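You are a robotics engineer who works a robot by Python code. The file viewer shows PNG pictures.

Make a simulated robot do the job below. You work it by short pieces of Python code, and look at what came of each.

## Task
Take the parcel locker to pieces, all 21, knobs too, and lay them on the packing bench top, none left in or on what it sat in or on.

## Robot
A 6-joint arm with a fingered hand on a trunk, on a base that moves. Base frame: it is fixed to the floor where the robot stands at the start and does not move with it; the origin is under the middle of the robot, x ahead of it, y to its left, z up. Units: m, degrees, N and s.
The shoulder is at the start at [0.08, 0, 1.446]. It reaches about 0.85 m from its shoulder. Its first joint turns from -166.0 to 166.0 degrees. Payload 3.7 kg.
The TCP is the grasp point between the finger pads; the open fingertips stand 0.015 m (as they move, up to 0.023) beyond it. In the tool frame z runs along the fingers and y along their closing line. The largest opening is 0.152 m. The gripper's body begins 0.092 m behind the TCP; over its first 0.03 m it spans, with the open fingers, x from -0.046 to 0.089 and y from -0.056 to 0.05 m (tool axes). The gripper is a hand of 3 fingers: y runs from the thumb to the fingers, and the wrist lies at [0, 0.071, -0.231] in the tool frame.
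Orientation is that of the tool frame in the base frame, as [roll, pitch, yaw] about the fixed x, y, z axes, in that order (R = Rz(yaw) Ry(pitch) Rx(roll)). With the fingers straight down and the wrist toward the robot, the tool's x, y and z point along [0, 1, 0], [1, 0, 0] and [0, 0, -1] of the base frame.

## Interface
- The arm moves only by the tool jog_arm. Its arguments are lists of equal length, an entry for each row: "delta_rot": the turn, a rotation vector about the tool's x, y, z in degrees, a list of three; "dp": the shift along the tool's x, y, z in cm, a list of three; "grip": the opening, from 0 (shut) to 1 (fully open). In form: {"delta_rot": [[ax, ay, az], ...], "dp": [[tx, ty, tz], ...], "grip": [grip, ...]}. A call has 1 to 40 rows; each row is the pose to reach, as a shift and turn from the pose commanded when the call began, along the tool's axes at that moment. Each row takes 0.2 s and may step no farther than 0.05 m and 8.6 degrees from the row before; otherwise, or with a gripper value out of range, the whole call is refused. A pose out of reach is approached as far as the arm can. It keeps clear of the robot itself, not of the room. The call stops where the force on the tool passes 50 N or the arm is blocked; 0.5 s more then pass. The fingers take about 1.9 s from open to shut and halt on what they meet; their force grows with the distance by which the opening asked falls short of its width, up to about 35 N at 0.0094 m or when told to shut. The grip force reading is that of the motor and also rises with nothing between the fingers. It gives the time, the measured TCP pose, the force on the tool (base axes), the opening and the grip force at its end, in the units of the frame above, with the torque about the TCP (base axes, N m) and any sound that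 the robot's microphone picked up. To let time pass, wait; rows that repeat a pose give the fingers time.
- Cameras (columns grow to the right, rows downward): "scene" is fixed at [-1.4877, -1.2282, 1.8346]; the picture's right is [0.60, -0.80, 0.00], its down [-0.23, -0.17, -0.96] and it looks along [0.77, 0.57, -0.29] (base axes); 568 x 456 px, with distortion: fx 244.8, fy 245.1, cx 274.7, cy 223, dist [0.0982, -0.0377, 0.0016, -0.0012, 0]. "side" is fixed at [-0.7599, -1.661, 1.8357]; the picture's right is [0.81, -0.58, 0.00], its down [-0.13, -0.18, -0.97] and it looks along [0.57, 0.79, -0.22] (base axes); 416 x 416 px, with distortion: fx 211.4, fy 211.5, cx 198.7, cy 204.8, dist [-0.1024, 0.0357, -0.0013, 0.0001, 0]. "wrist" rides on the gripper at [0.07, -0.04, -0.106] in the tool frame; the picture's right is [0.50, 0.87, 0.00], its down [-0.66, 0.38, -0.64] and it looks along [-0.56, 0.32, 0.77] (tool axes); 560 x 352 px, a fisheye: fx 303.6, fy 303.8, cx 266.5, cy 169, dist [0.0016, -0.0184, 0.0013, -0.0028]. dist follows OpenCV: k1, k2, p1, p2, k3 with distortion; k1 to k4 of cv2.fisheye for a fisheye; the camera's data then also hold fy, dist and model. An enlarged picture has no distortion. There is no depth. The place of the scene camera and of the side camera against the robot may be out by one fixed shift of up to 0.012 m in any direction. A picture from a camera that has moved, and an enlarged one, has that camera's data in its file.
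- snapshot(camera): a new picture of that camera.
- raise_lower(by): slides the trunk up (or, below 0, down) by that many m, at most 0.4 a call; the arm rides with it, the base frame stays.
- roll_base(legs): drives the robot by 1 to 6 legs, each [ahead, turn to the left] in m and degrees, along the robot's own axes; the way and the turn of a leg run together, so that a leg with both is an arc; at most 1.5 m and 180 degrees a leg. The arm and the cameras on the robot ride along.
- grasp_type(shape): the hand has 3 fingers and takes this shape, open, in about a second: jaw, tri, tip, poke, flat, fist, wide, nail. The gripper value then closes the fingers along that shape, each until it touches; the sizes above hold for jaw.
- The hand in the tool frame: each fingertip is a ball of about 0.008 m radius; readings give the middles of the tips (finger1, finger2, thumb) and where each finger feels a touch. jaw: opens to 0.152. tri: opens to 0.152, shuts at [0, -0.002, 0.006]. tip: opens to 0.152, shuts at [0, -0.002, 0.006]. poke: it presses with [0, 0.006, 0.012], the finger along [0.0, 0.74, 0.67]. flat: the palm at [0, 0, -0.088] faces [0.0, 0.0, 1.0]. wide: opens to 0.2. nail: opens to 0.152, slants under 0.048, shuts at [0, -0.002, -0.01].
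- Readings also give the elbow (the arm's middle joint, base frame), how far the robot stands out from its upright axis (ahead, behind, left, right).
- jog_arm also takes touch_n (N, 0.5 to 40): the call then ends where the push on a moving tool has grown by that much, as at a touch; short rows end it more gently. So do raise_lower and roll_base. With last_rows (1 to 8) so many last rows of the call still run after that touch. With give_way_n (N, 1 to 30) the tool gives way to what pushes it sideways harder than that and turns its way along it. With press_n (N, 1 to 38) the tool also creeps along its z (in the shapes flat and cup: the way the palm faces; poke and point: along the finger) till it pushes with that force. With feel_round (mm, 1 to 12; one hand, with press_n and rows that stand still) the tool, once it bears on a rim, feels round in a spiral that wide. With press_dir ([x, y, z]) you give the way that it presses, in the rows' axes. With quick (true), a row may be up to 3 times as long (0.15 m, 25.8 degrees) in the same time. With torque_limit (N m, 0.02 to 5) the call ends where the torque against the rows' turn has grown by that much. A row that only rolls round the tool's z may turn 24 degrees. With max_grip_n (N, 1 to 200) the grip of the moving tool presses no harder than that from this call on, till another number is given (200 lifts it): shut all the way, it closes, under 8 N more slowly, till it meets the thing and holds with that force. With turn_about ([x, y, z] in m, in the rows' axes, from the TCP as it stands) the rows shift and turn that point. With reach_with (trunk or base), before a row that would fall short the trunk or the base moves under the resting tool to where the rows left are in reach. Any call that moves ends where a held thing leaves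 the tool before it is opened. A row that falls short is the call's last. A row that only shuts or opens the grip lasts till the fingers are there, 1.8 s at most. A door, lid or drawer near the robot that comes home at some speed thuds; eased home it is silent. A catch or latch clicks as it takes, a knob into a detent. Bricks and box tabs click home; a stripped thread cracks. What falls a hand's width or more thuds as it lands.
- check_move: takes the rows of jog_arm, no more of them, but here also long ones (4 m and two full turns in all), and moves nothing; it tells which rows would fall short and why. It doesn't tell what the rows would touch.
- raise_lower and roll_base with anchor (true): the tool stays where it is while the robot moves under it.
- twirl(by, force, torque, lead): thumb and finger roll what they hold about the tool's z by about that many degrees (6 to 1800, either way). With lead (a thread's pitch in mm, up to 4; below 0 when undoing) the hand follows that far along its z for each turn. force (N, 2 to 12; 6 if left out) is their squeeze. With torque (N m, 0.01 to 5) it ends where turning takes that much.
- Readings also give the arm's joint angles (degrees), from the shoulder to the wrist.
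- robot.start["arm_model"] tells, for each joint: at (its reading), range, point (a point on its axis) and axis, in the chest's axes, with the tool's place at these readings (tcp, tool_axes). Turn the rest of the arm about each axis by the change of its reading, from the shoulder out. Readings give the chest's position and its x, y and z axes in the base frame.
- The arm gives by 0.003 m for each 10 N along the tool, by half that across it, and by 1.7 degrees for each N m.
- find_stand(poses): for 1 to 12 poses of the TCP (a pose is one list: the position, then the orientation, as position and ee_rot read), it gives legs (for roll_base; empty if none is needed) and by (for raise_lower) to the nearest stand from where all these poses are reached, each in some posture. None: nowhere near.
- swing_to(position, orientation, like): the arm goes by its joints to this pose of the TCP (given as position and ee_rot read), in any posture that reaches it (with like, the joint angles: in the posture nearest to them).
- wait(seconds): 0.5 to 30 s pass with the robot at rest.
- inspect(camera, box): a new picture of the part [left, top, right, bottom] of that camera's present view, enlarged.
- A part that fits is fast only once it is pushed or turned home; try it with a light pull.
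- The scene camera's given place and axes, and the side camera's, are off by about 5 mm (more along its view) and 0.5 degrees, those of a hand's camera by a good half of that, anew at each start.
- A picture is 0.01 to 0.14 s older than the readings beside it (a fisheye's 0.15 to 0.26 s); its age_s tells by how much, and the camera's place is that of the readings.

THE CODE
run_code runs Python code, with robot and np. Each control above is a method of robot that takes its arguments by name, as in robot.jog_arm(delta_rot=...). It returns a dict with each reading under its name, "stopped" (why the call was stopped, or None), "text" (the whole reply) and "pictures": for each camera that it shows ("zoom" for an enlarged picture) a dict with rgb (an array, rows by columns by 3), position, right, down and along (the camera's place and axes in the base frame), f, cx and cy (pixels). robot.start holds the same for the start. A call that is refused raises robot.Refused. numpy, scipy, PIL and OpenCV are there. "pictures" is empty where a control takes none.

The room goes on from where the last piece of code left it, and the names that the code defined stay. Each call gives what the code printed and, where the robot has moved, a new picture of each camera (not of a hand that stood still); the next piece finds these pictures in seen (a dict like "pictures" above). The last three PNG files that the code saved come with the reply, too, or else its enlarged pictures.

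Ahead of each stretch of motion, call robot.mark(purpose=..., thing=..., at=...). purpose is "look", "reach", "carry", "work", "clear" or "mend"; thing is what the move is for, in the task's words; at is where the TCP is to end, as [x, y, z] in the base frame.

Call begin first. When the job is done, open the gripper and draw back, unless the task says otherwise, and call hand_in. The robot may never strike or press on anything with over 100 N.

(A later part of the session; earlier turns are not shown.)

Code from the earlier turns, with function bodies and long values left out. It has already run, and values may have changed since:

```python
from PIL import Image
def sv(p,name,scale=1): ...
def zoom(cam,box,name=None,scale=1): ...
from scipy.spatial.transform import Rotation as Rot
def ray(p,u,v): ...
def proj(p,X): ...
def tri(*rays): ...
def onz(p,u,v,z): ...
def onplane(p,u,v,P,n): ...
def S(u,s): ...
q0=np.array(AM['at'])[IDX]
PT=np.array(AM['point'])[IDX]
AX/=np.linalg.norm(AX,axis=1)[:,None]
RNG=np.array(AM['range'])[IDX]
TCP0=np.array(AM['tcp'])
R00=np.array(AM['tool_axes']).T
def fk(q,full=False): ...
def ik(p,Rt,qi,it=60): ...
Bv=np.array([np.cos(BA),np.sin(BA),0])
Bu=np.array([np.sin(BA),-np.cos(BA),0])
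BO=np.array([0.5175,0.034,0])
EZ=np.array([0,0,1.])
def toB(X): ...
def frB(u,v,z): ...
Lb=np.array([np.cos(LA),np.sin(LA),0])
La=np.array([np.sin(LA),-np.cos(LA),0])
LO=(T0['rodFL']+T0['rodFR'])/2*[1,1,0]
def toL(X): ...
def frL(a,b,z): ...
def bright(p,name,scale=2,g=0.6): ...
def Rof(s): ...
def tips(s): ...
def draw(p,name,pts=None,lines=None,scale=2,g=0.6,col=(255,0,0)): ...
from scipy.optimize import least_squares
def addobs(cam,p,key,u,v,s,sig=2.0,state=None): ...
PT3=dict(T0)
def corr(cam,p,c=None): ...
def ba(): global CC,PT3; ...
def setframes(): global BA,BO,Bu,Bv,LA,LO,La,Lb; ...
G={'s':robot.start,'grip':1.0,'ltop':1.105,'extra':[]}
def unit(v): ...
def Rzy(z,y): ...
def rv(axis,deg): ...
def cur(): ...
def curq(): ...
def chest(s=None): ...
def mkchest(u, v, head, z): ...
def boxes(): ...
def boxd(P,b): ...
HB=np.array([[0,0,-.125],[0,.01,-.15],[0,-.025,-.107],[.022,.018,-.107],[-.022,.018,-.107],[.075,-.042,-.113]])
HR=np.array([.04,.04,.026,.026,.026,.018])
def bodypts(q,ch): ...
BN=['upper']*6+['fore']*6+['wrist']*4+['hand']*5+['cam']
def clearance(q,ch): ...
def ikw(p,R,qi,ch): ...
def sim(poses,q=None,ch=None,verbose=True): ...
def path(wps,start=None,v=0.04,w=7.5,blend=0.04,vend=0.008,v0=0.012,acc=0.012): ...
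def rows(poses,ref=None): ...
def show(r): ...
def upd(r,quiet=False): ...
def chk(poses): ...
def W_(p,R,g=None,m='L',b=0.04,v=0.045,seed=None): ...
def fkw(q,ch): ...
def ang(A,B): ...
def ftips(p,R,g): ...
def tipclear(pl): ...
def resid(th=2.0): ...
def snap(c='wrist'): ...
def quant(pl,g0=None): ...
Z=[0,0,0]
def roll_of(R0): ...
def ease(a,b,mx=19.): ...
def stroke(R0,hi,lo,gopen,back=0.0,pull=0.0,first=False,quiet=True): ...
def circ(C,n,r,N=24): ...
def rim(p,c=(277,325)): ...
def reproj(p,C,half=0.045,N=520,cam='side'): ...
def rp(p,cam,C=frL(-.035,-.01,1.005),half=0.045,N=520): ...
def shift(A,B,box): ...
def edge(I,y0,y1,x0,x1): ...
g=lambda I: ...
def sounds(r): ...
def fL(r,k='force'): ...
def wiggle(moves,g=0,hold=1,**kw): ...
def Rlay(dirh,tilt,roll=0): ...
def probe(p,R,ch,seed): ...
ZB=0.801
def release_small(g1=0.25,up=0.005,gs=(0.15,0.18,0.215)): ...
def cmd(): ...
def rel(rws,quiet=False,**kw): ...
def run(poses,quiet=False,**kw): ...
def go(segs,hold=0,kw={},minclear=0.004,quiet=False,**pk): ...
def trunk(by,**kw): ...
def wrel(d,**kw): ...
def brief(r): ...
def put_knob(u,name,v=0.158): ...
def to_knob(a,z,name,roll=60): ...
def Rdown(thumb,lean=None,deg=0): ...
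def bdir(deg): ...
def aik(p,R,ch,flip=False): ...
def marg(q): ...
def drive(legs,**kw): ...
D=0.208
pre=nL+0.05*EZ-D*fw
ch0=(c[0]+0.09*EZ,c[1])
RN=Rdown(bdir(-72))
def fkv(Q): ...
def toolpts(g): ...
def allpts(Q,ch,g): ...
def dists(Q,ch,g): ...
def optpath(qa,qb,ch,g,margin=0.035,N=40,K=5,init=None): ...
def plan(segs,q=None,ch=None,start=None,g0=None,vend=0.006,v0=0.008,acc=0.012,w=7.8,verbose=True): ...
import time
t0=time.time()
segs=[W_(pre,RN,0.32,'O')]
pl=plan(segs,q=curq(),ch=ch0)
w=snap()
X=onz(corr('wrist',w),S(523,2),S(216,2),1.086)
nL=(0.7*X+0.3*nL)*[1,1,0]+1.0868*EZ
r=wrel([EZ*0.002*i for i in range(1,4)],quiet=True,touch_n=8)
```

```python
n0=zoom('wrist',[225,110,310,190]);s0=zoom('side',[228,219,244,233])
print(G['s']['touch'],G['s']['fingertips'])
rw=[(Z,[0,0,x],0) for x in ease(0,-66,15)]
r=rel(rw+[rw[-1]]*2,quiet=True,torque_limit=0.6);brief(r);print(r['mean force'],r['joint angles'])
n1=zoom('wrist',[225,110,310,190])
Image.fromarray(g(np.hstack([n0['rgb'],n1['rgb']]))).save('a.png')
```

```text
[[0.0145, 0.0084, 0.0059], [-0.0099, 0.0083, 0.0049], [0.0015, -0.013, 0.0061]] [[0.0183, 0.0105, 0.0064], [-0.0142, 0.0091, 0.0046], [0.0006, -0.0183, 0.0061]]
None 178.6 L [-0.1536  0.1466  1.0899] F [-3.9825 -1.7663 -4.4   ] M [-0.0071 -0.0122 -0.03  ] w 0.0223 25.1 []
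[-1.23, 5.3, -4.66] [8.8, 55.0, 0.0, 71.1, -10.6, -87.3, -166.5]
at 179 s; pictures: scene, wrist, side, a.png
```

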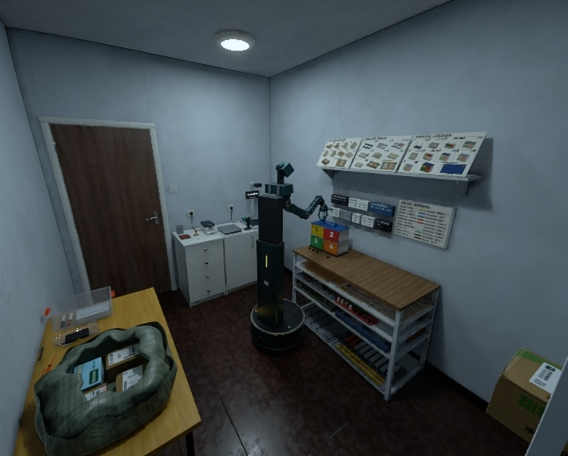

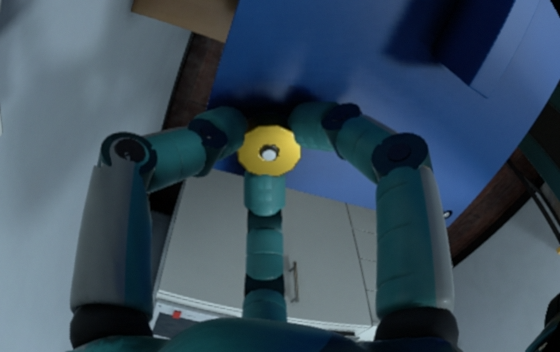

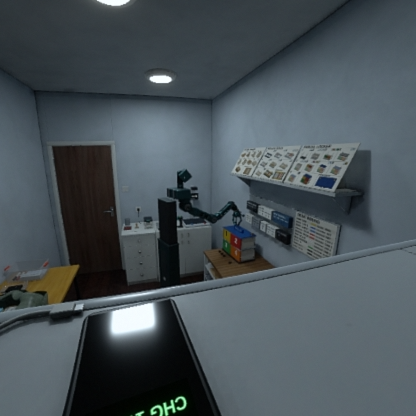

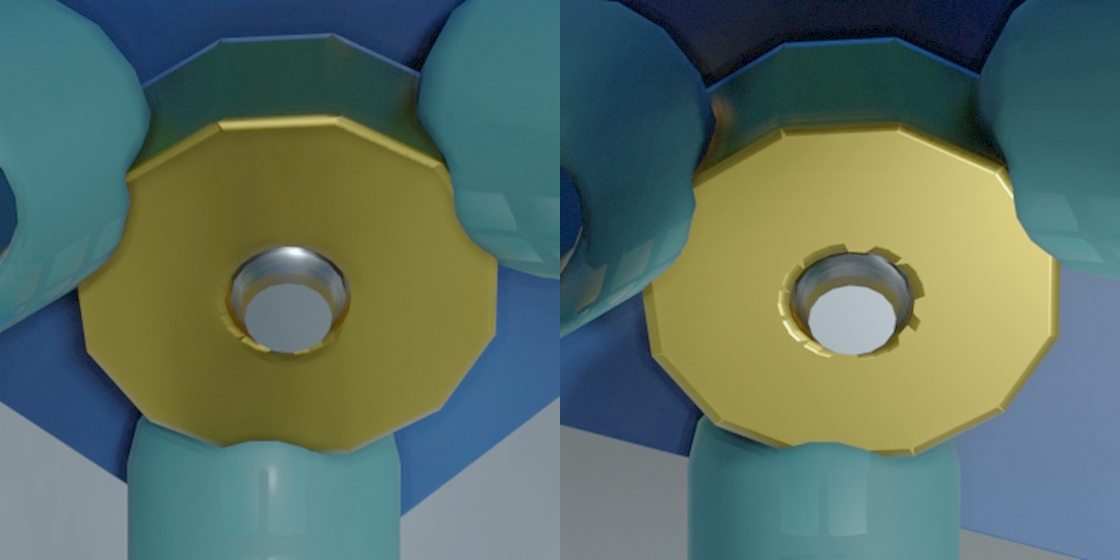

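```python
r=wrel([EZ*0.002*i+La*0.0008*i for i in range(1,6)],quiet=True,touch_n=10);brief(r)
n2=zoom('wrist',[225,110,310,190])
Image.fromarray(g(np.hstack([n1['rgb'],n2['rgb']]))).save('a.png')
bright(zoom('side',[218,218,260,266]),'b.png',2.5)
```

```text
stopped in row 5: the force on the tool changed by as much as was asked; the commanded pose now lies on the row's line, as far along as the tool got 180.2 L [-0.1536  0.1466  1.09  ] F [-2.5567 -1.2896 -4.1   ] M [-0.0046 -0.0219  0.    ] w 0.0222 24.6 []
at 180 s; pictures: scene, wrist, side, a.png, b.png
```

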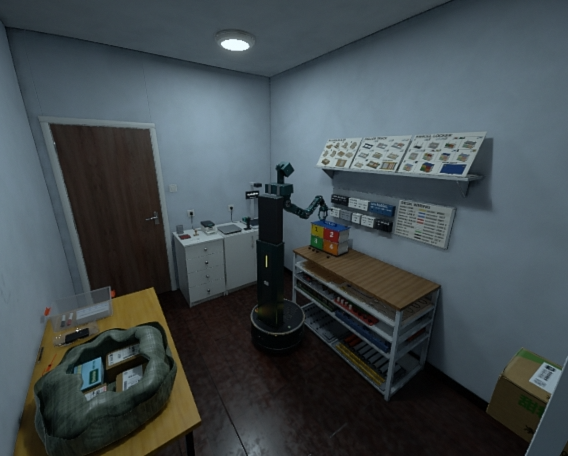

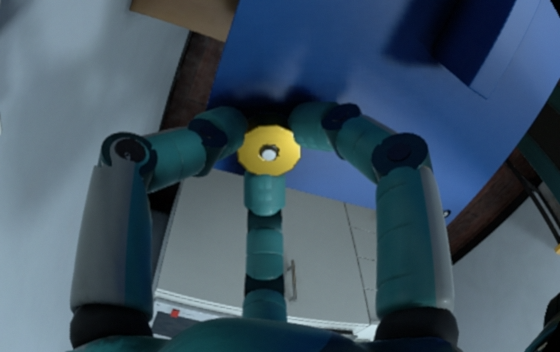

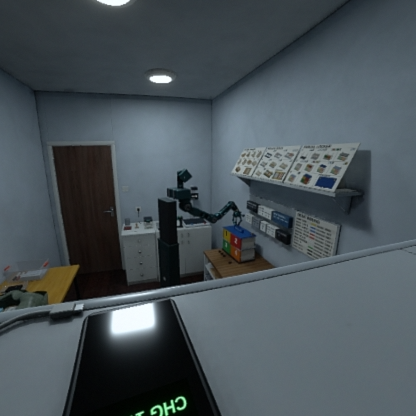

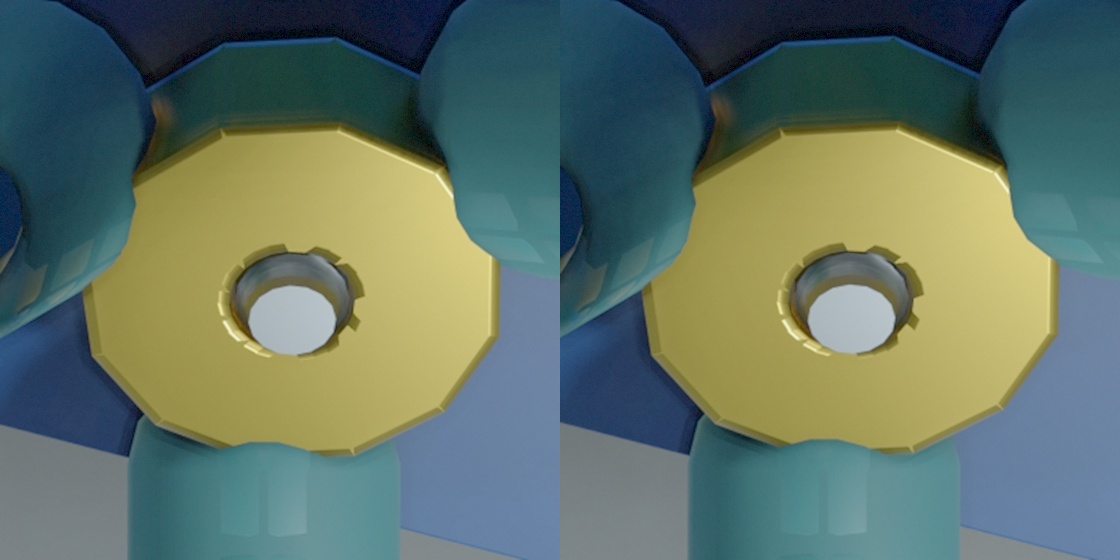

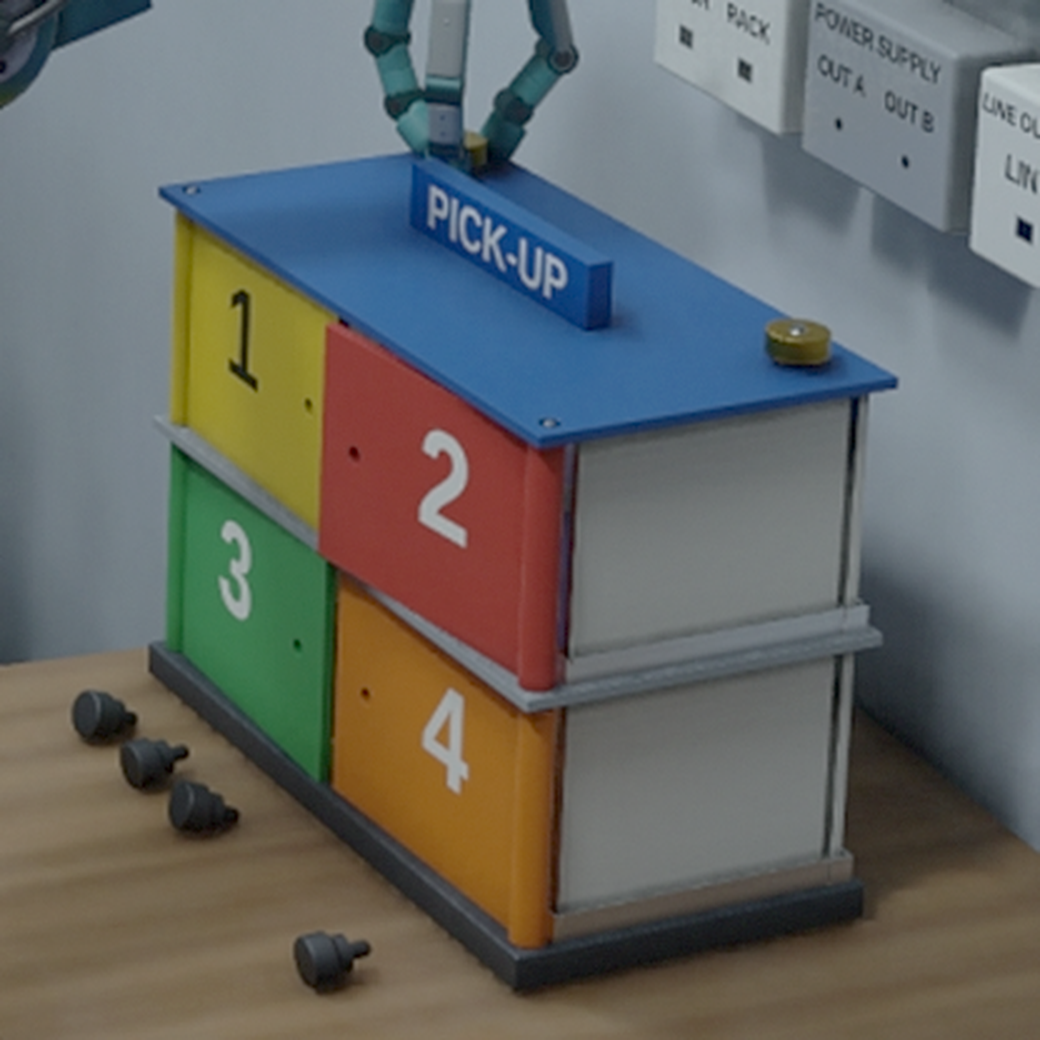

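```python
def thumb_ang(): t=-cmd()[1][:,1];return np.degrees(np.arctan2(-t@Bu,t@Bv))
def nstroke(sw,go_=0.225,up=0.0,shift=np.zeros(3),pull=0.0,extra=0):
    """from the end of a stroke: open, turn back by sw (+extra), grip, turn left by sw"""
    R=cmd()[1];d=R.T@(shift+up*EZ);s=sw+extra;w=np.cumsum([.2,.3,.3,.2])
    rw=[(Z,Z,go_)]
    if np.linalg.norm(d)>0: rw+=[(d,[0,0,8],go_)]+[(d,[0,0,8+(s-8)*x],go_) for x in np.cumsum([.34,.34,.32])]
    else: rw+=[(d,[0,0,s*x],go_) for x in w]
    rw+=[(d,[0,0,s],0)]+[(d,[0,0,s-sw*x],0) for x in w]
    if pull: rw+=[(d+R.T@EZ*pull,[0,0,s-sw],0)]
    r=rel(rw,quiet=True);brief(r);return r
print(thumb_ang())
r=nstroke(69,shift=frL(-.1515,.147,1.0895)-cur()[0]);print(r['joint angles'],r['touch'])
for i in range(4): r=nstroke(69)
r=upd(robot.wait(seconds=.5))
n3=zoom('wrist',[225,110,310,190])
Image.fromarray(g(np.hstack([n2['rgb'],n3['rgb']]))).save('a.png')
```

```text
-5.651548037533243
None 185.2 L [-0.152   0.1476  1.0897] F [-2.4276  0.1913  0.    ] M [-0.0341  0.0117 -0.06  ] w 0.0245 24.6 []
[9.0, 55.3, 0.0, 70.8, -10.6, -87.1, -166.4] [[0.0139, 0.0103, 0.0047], [-0.0133, 0.0072, 0.0061], [-0.0008, -0.0122, 0.0051]]
None 189.5 L [-0.1533  0.1471  1.0883] F [-4.9013  0.1639  1.1   ] M [-0.0484 -0.0127 -0.03  ] w 0.0222 24.8 []
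None 194.2 L [-0.1519  0.1482  1.0881] F [-2.81   -0.3223 -0.8   ] M [-0.0325  0.0845 -0.03  ] w 0.0244 24.7 []
None 198.5 L [-0.1522  0.1476  1.0875] F [-4.9795  2.8311  0.3   ] M [-0.0631  0.0042 -0.05  ] w 0.0234 25.3 []
None 203.6 L [-0.1517  0.1473  1.0872] F [-2.955   1.8106  0.3   ] M [ 0.0042  0.0631 -0.05  ] w 0.0258 24.8 []
{'stopped': None, 'time': 204.1, 'position': [0.8738, -0.1114, 1.0872], 'force': [2.8, 2.0, 0.2], 'moment': [0.03, 0.02, -0.02], 'width': 0.0258, 'finger_force': 25.4, 'joint angles': [9.1, 55.3, 0.0, 70.7, -10.2, -87.1, -166.5]} L [-0.1516  0.1473  1.0872] B [0.0475 0.3666 1.0872] chest z 1.3605
   mean force : [2.07, 1.87, -0.16]
   touch : [[0.014, 0.0102, 0.005], [-0.0127, 0.0072, 0.0047], [-0.001, -0.0112, 0.0047]]
at 204 s; pictures: scene, wrist, side, a.png
```

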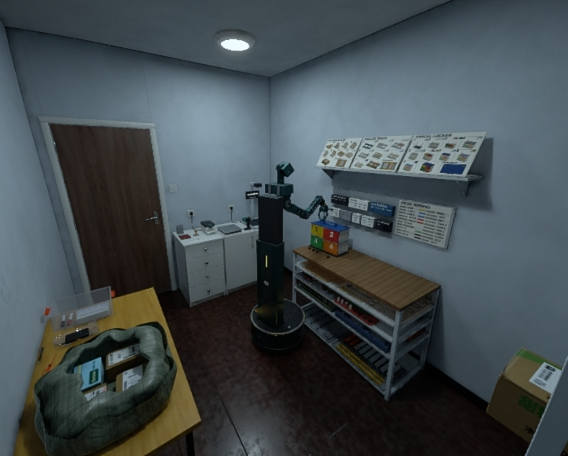

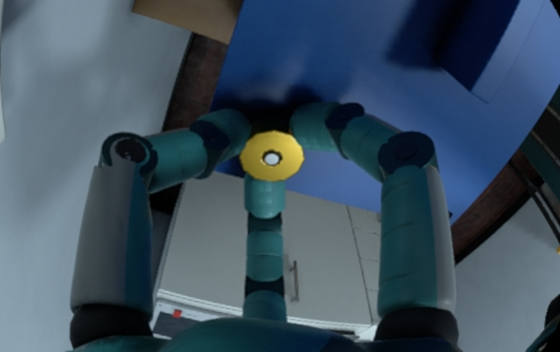

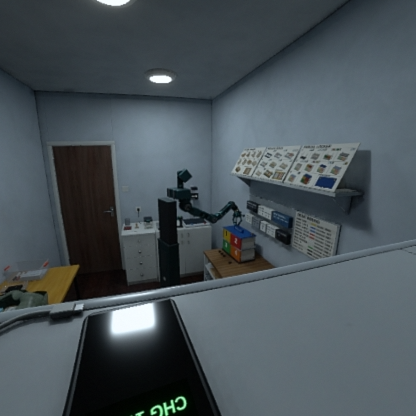

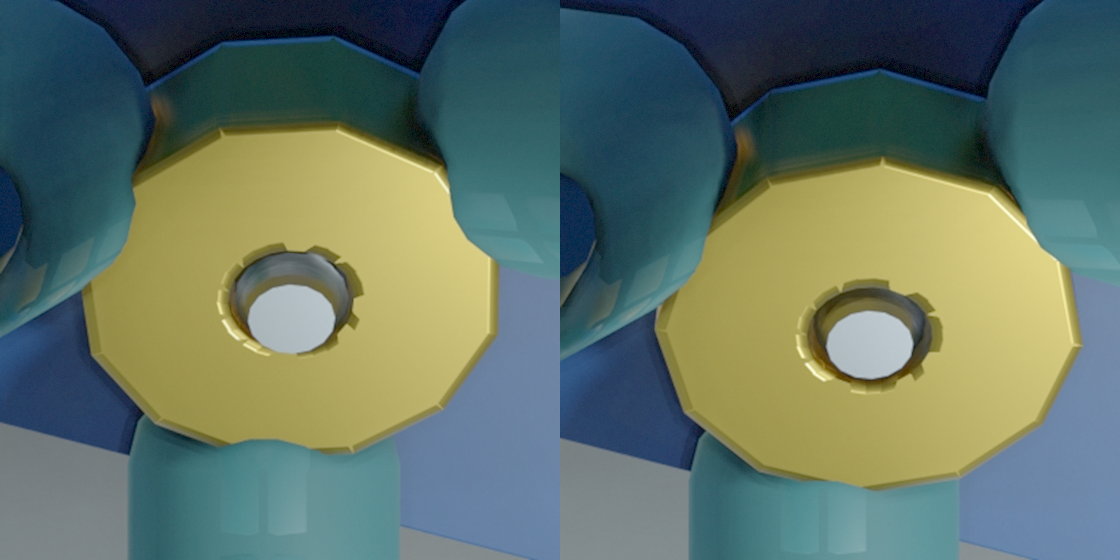

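```python
def cc(P):
    P=np.array(P)[:,:2];A=2*(P[1:]-P[0]);b=(P[1:]**2).sum(1)-(P[0]**2).sum();return np.linalg.solve(A,b)
p,R=cur();c=cc(G['s']['touch']);NC=p+R@np.r_[c,0];print(toL(NC))
X=onz(corr('wrist',n3),312,325,1.0875);print(toL(X))
NC=(0.5*NC+0.5*frL(-.1511,.1472,0))*[1,1,0];print(toL(NC))
def spin_pose(C,R,phi,rho,z,gs=0.3):
    ball=C*[1,1,0]+rho*bdir(phi);off=R@np.array([0,-(0.008+0.076*gs),0]);return ball-off*[1,1,0]+z*EZ
def spin(C,R,phi0,turns,rho=0.0105,press=7,n=10,gs=0.3):
    p0,R0=cmd();ps=[]
    for ph in phi0+360/n*np.arange(1,int(round(turns*n))+1): ps.append(spin_pose(C,R,ph,rho,p0[2],gs))
    r=rel([(R0.T@(x-p0),Z,gs) for x in ps],quiet=True,press_n=press)
    G['cmd']=(ps[-1]*[1,1,0]+r['position'][2]*EZ,R0);brief(r);print(r.get('touch'),r['fingertips'][2]);return r
RS=Rdown(bdir(-12));p,R=cmd()
rel([(Z,Z,0.3)],quiet=True)
r=go([W_(p+0.02*EZ,R,b=.008,v=.015),W_(spin_pose(NC,RS,168,.0105,1.108),RS,b=.005,v=.015),W_(spin_pose(NC,RS,168,.0105,1.1025),RS,v=.006)]);brief(r);print(r.get('touch'))
r=spin(NC,RS,168,2)
n4=zoom('wrist',[160,80,280,170]);bright(n4,'a.png',2)
```

```text
[-0.151   0.1439  1.0872]
[-0.1526  0.1449  1.0875]
[-0.151   0.1456  0.    ]
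{'n': 6, 'err': 0.0, 'margin': array([155.,  67.,  63., 148.,  17.,   5.]), 'clear': (0.061, 'cam/wallbox', 0), 'free': None, 'minq5': 89, 'qend': array([   6.,   51.,   84.,  -16.,  -98., -162.])}
{'stopped': None, 'time': 207.1, 'position': [0.8369, -0.0939, 1.1046], 'force': [1.2, 0.4, 3.9], 'moment': [0.0, -0.13, 0.04], 'width': 0.0451, 'finger_force': 0.0, 'joint angles': [6.4, 51.0, 0.0, 84.4, -16.3, -97.6, -162.2]} L [-0.1592  0.1072  1.1046] B [0.0435 0.326  1.1046] chest z 1.3601
   touch : [None, None, [0.0006, -0.0339, 0.0163]]
   joints allow a turn about the tool's z of : [60.0, -10.0]
None 207.1 L [-0.1592  0.1072  1.1046] F [-0.6909  1.0596  3.9   ] M [0.1258 0.0329 0.04  ] w 0.0451 0.0 []
[None, None, [0.0006, -0.0339, 0.0163]]
None 211.6 L [-0.1621  0.1103  1.1057] F [-1.3678  5.2239  8.7   ] M [ 0.43   -0.0631  0.15  ] w 0.0472 0.1 []
[None, None, [0.0011, -0.0401, 0.0165]] [0.0007, -0.0376, 0.0082]
at 212 s; pictures: scene, wrist, side, a.png
```

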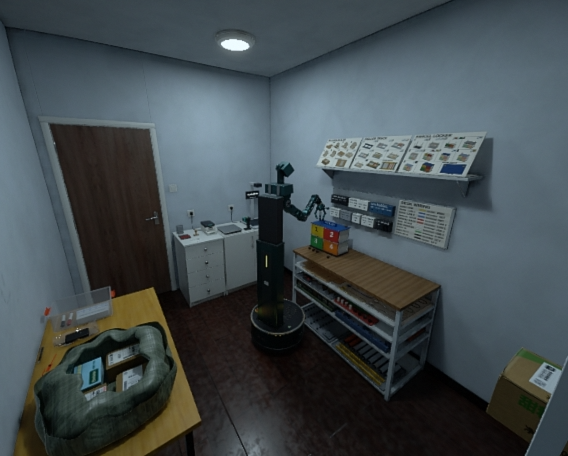

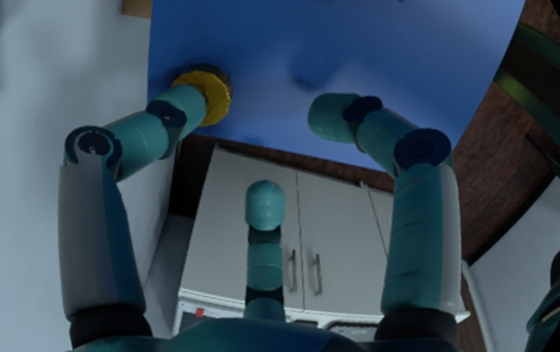

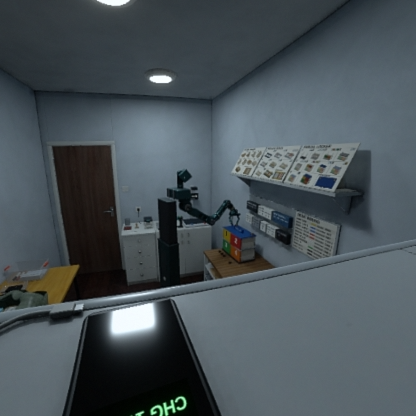

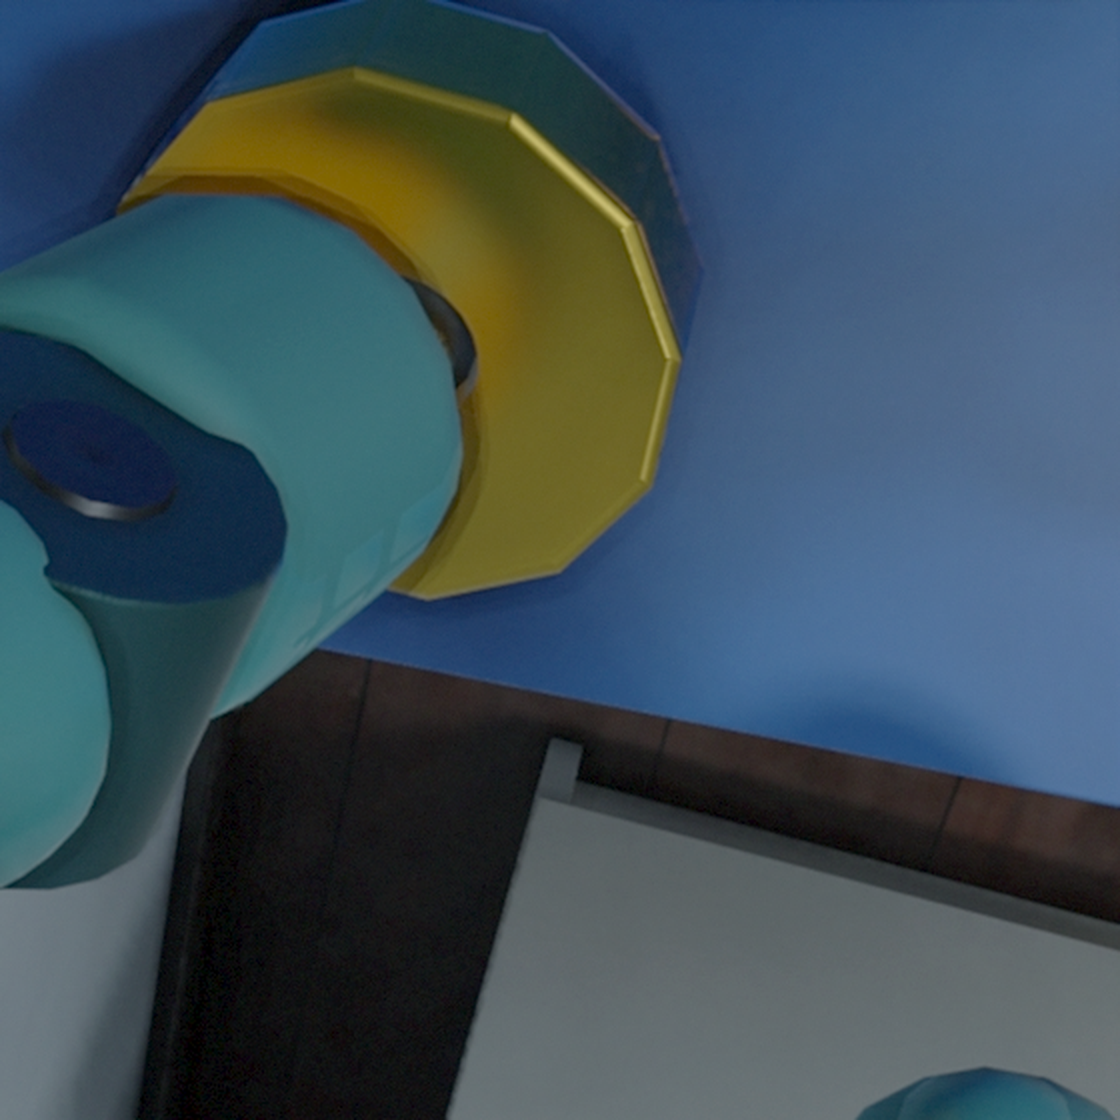

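```python
RS=Rdown(bdir(-25))
def rim_pose(C,R,phi,dl,z,rn=0.0142):
    e=bdir(phi);B=np.array([[.007,.004,0],[-.007,.004,0],[0,-.008,0]])@R.T;rr=rn+0.008-dl;D=0
    for b in B:
        s=b@e;h2=rr*rr-(b@b-s*s)
        if h2>0: D=max(D,-s+np.sqrt(h2))
    return C*[1,1,0]+D*e+z*EZ
p,R=cmd();G['cmd']=None
st0=rim_pose(NC,RS,155,-0.006,1.091)
r=go([W_(p+0.010*EZ,R,b=.004,v=.012),W_(st0+0.022*EZ,RS,0.0,b=0.001,v=.012)],hold=1);brief(r);print(r['fingertips'])
n4=zoom('wrist',[160,80,300,190]);bright(n4,'a.png',2)
bright(zoom('side',[228,219,244,233]),'b.png',2.5)
```

```text
{'n': 8, 'err': 0.0, 'margin': array([158.,  69.,  63., 139.,  16.,  10.]), 'clear': (0.095, 'fore/bracket', 7), 'free': None, 'minq5': 99, 'qend': array([   4.,   55.,   78.,  -25.,  -99., -151.])}
{'stopped': None, 'time': 213.9, 'position': [0.8431, -0.0876, 1.1058], 'force': [0.6, -0.5, -1.4], 'moment': [0.0, -0.01, 0.0], 'width': 0.0001, 'finger_force': 24.7, 'joint angles': [4.4, 54.5, 0.0, 77.4, -24.6, -99.8, -151.2]} L [-0.1669  0.1116  1.1058] B [0.0355 0.3297 1.1058] chest z 1.3601
   joints allow a turn about the tool's z of : [50.0, -20.0]
None 213.9 L [-0.1669  0.1116  1.1058] F [ 0.3317  0.7071 -1.4   ] M [0.0097 0.0025 0.    ] w 0.0001 24.7 []
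[[0.006, 0.0024, 0.0067], [-0.0065, 0.0025, 0.0067], [-0.0002, -0.0064, 0.006]]
at 214 s; pictures: scene, wrist, side, a.png, b.png
```

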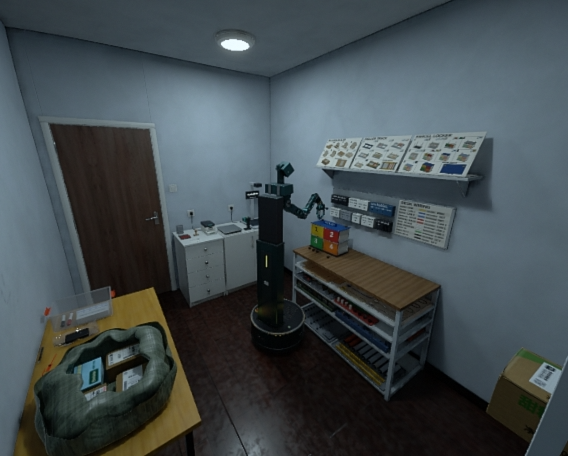

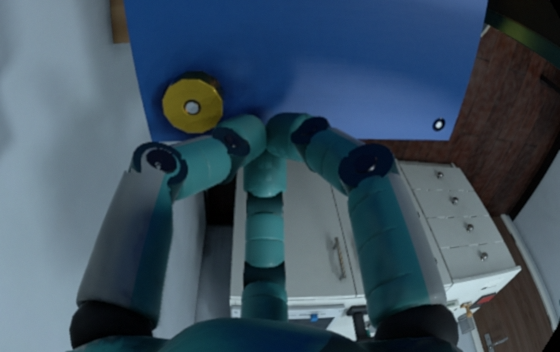

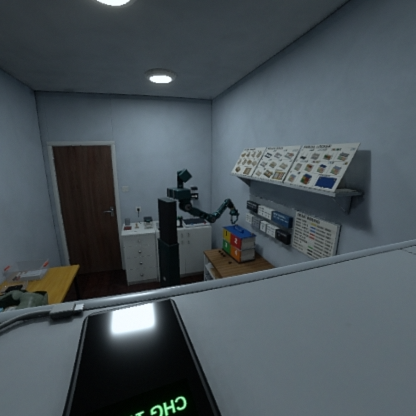

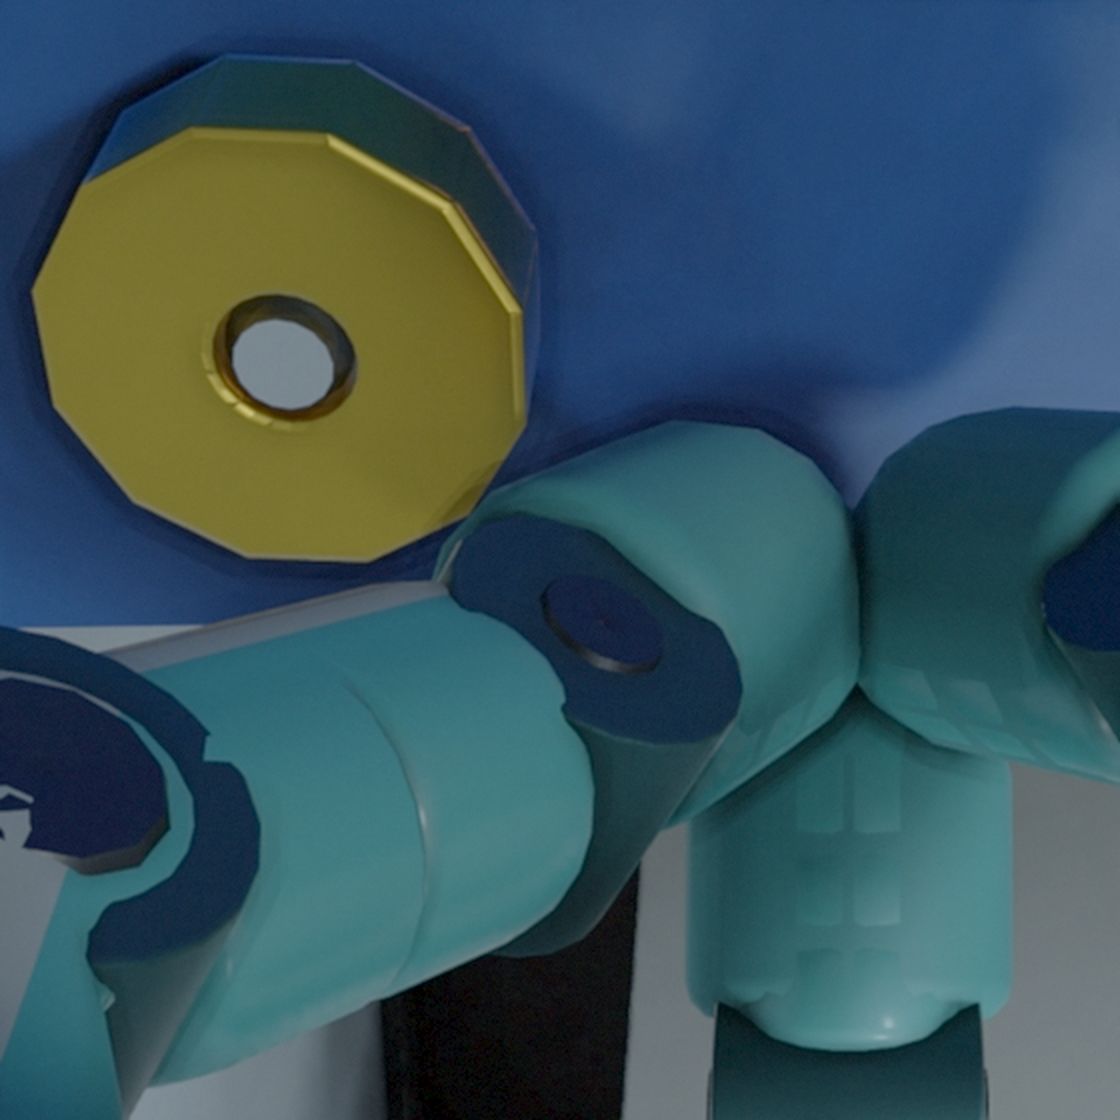

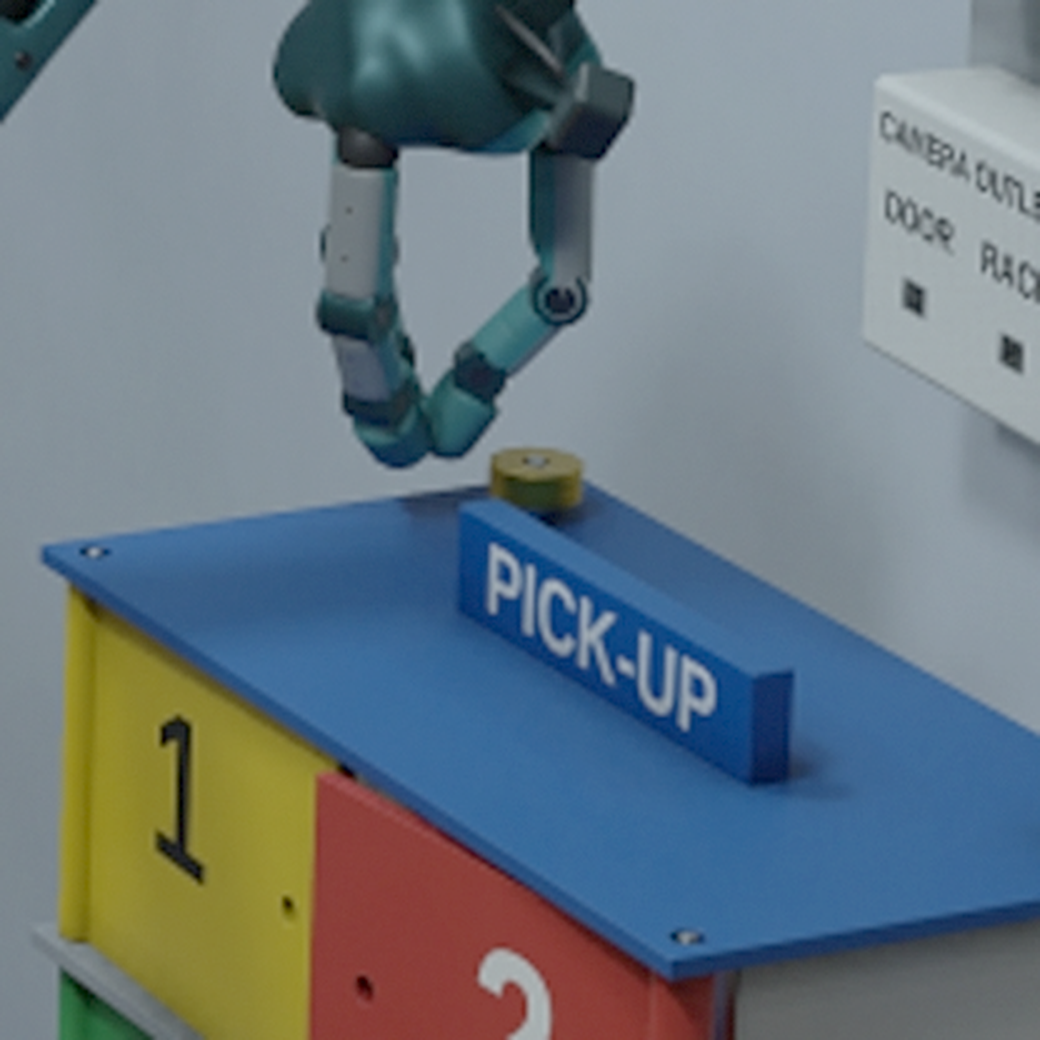

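```python
zw=corr('wrist',n4);X=onz(zw,S(284,2),S(363,2),1.088);print('rod tip',toL(X))
p,R=cmd()
r=go([W_(p+0.022*EZ,R,v=.015)],quiet=True)
r=upd(robot.grasp_type(shape='jaw'));G['grip']=1.0
st0=rim_pose(NC,RS,155,-0.006,1.091)
r=rel([(Z,Z,0.0)],quiet=True,max_grip_n=200);brief(r);print(r['fingertips'])
r=go([W_(st0,RS,v=.015)],hold=1);brief(r)
bright(zoom('side',[228,219,244,233]),'b.png',2.5)
```

```text
rod tip [-0.1539  0.1468  1.088 ]
{'stopped': None, 'time': 215.6, 'position': [0.8433, -0.0875, 1.1273], 'force': [-0.2, -0.5, 0.1], 'moment': [0.0, 0.01, -0.01], 'width': 0.1411, 'finger_force': 0.1, 'joint angles': [4.5, 57.0, 0.0, 77.3, -24.7, -102.0, -152.2]} L [-0.167   0.1117  1.1273] B [0.0353 0.3298 1.1273] chest z 1.3601
None 221.4 L [-0.167   0.1117  1.1273] F [-0.5044 -0.4422 -0.4   ] M [0.029  0.0076 0.    ] w 0.0 34.7 []
[[0.0054, 0.0039, 0.0063], [-0.0056, 0.0046, 0.0073], [-0.0005, -0.0062, 0.0068]]
{'n': 3, 'err': 0.0, 'margin': array([159.,  69.,  70., 139.,  15.,  20.]), 'clear': (0.083, 'cam/sign', 2), 'free': None, 'minq5': 97, 'qend': array([   4.,   53.,   77.,  -25.,  -97., -150.])}
{'stopped': None, 'time': 222.7, 'position': [0.8473, -0.0856, 1.0923], 'force': [-0.3, 0.5, -0.9], 'moment': [0.0, -0.01, 0.04], 'width': 0.0, 'finger_force': 35.1, 'joint angles': [4.0, 52.5, 0.0, 77.8, -25.4, -97.0, -149.6]} L [-0.1699  0.1151  1.0923] B [0.0322 0.333  1.0923] chest z 1.3601
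   joints allow a turn about the tool's z of : [60.0, -20.0]
None 222.7 L [-0.1699  0.1151  1.0923] F [-0.4077 -0.4169 -0.9   ] M [0.0097 0.0025 0.04  ] w 0.0 35.1 []
at 223 s; pictures: scene, wrist, side, b.png
```

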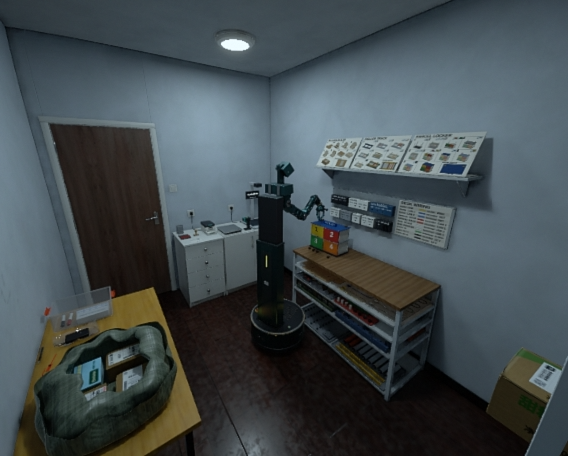

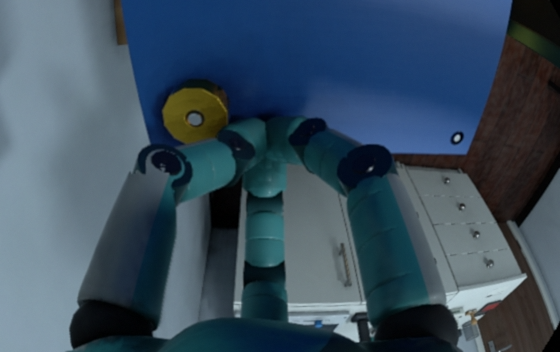

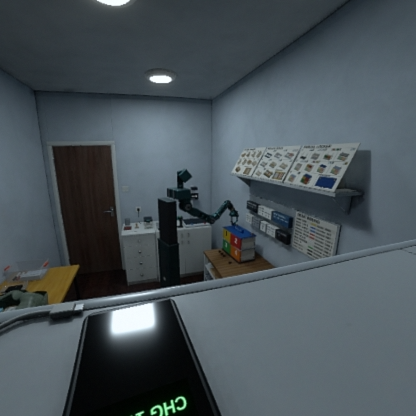

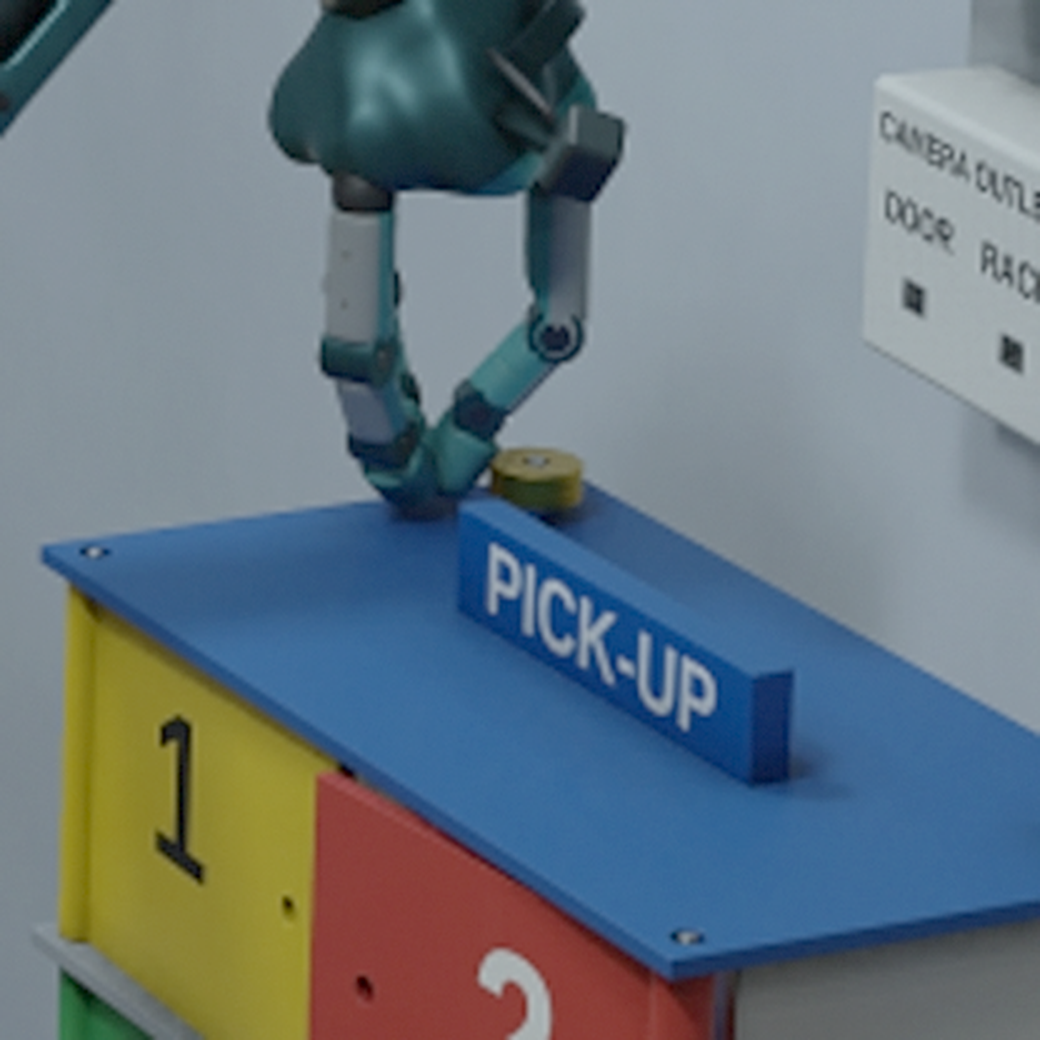

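```python
NC=frL(-.152,.1468,0)
DIRS=np.array([[.866,.5,0],[-.866,.5,0],[0,-1,0]])
CAP=np.vstack([d*0.0068+[0,0,.0065]+s*(d*0.67+np.array([0,0,-.74])) for d in DIRS for s in np.linspace(0,.02,11)])
def rim_pose(C,R,phi,dl,ztop,dz=0.0055,rn=0.0142):
    e=bdir(phi);lo,hi=0.008,0.06
    for _ in range(20):
        D=(lo+hi)/2;P=D*e+dz*EZ+CAP@R.T
        d=np.hypot(np.clip(np.hypot(P[:,0],P[:,1])-rn,0,None),np.clip(P[:,2],0,None)).min()
        if d>0.008-dl: hi=D
        else: lo=D
    return C*[1,1,0]+D*e+(ztop+dz)*EZ
print([round(float(np.linalg.norm((rim_pose(NC,RS,f,.0045,0)-NC)[:2])),4) for f in range(155,280,10)])
def orbit(C,R,phi0,rounds,ztop,rise,dl=0.0045,n=18,lead_in=False):
    N=int(round(rounds*n));ps=[]
    for i in range(1,N+1):
        d=dl if not lead_in else min(dl,dl*(i-.5)/2)
        ps.append((rim_pose(C,R,phi0+360*i/n,d,ztop+rise*i/n),R,0.0))
    r=run(ps,quiet=True);brief(r);print(r.get('touch'));return r
r=orbit(NC,RS,155,1,1.089,0.0012,lead_in=True)
n5=zoom('wrist',[160,80,300,190]);bright(n5,'a.png',2)
bright(zoom('side',[228,219,244,233]),'b.png',2.5)
```

```text
[0.0266, 0.0264, 0.0257, 0.0246, 0.0232, 0.0218, 0.0203, 0.0218, 0.0232, 0.0246, 0.0257, 0.0264, 0.0266]
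None 226.7 L [-0.1655  0.1215  1.0996] F [-2.9275 -0.6631  1.7   ] M [0.0265 0.0173 0.05  ] w 0.0 35.2 []
None
at 227 s; pictures: scene, wrist, side, a.png, b.png
```

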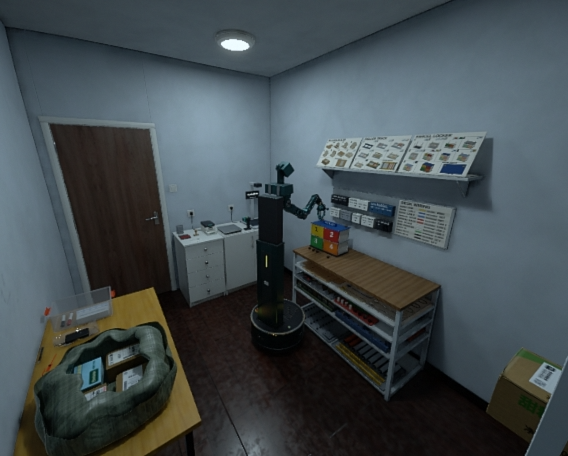

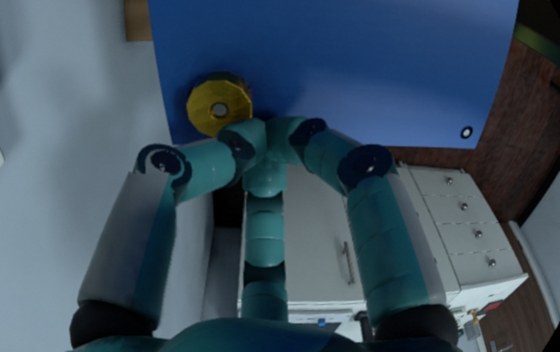

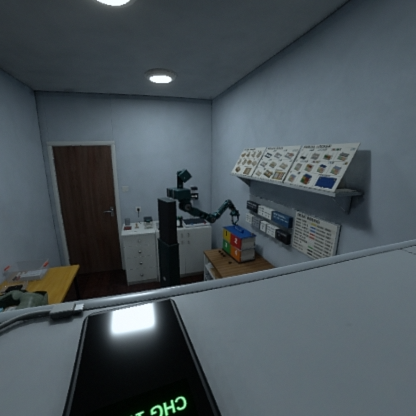

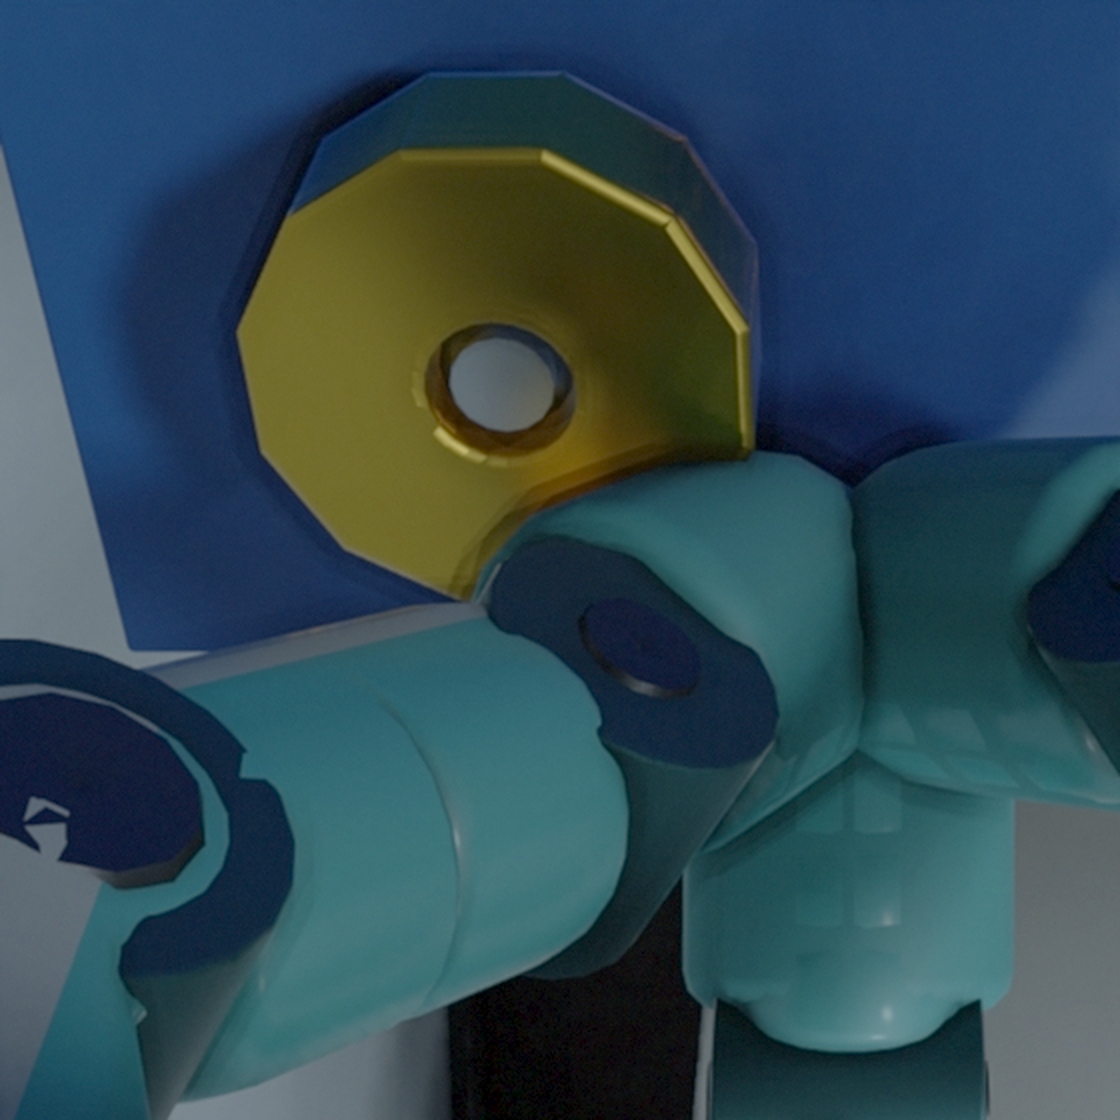

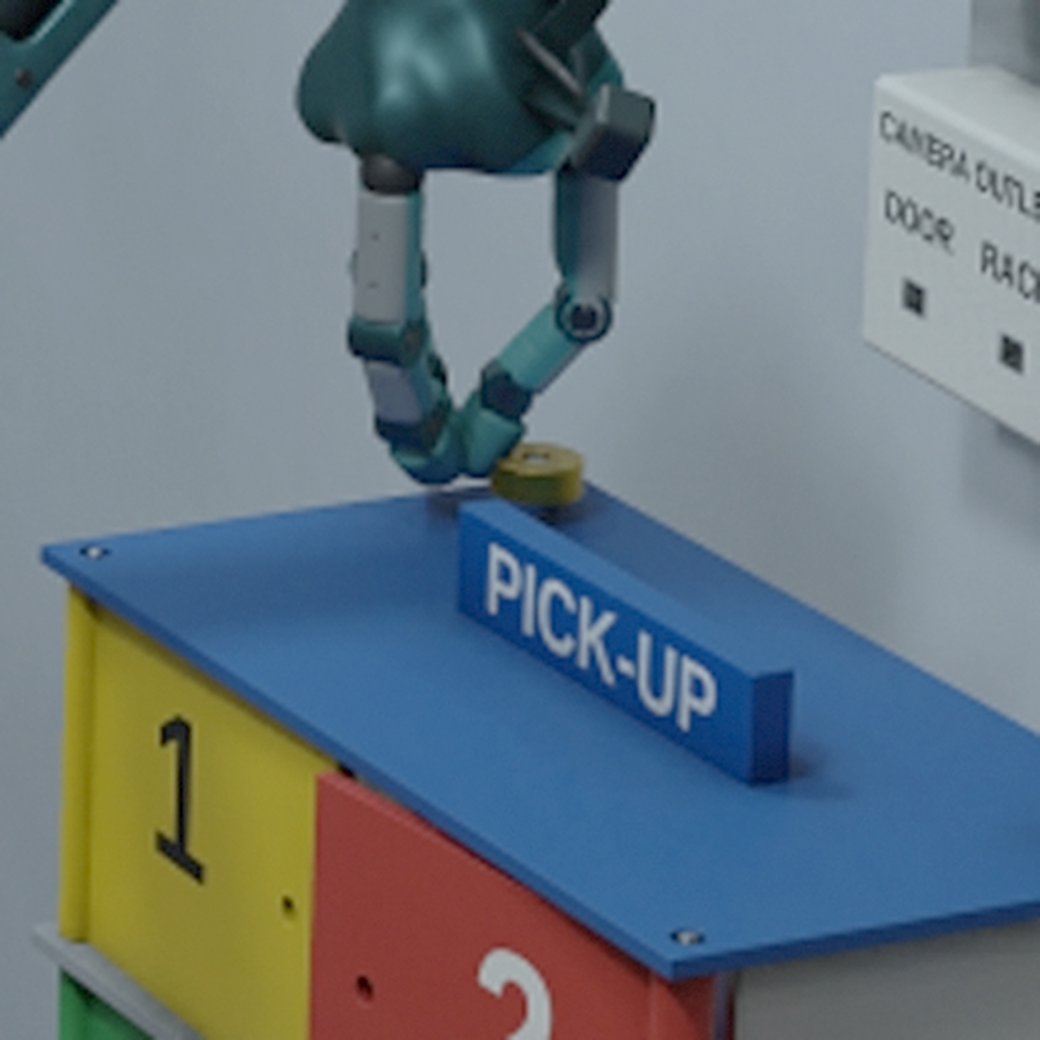

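```python
r=orbit(NC,RS,155,2,1.0895,0.0016)
def nutview(box=[228,219,244,233]):
    bright(zoom('wrist',[160,80,300,190]),'a.png',1.5);z=zoom('side',box);bright(z,'b.png',2.5);return z
zs=nutview()
```

```text
None 234.4 L [-0.1657  0.1213  1.1001] F [-1.4789 -2.2479  2.7   ] M [-0.0117 -0.0341  0.06  ] w 0.0 35.1 []
None
at 234 s; pictures: scene, wrist, side, a.png, b.png
```

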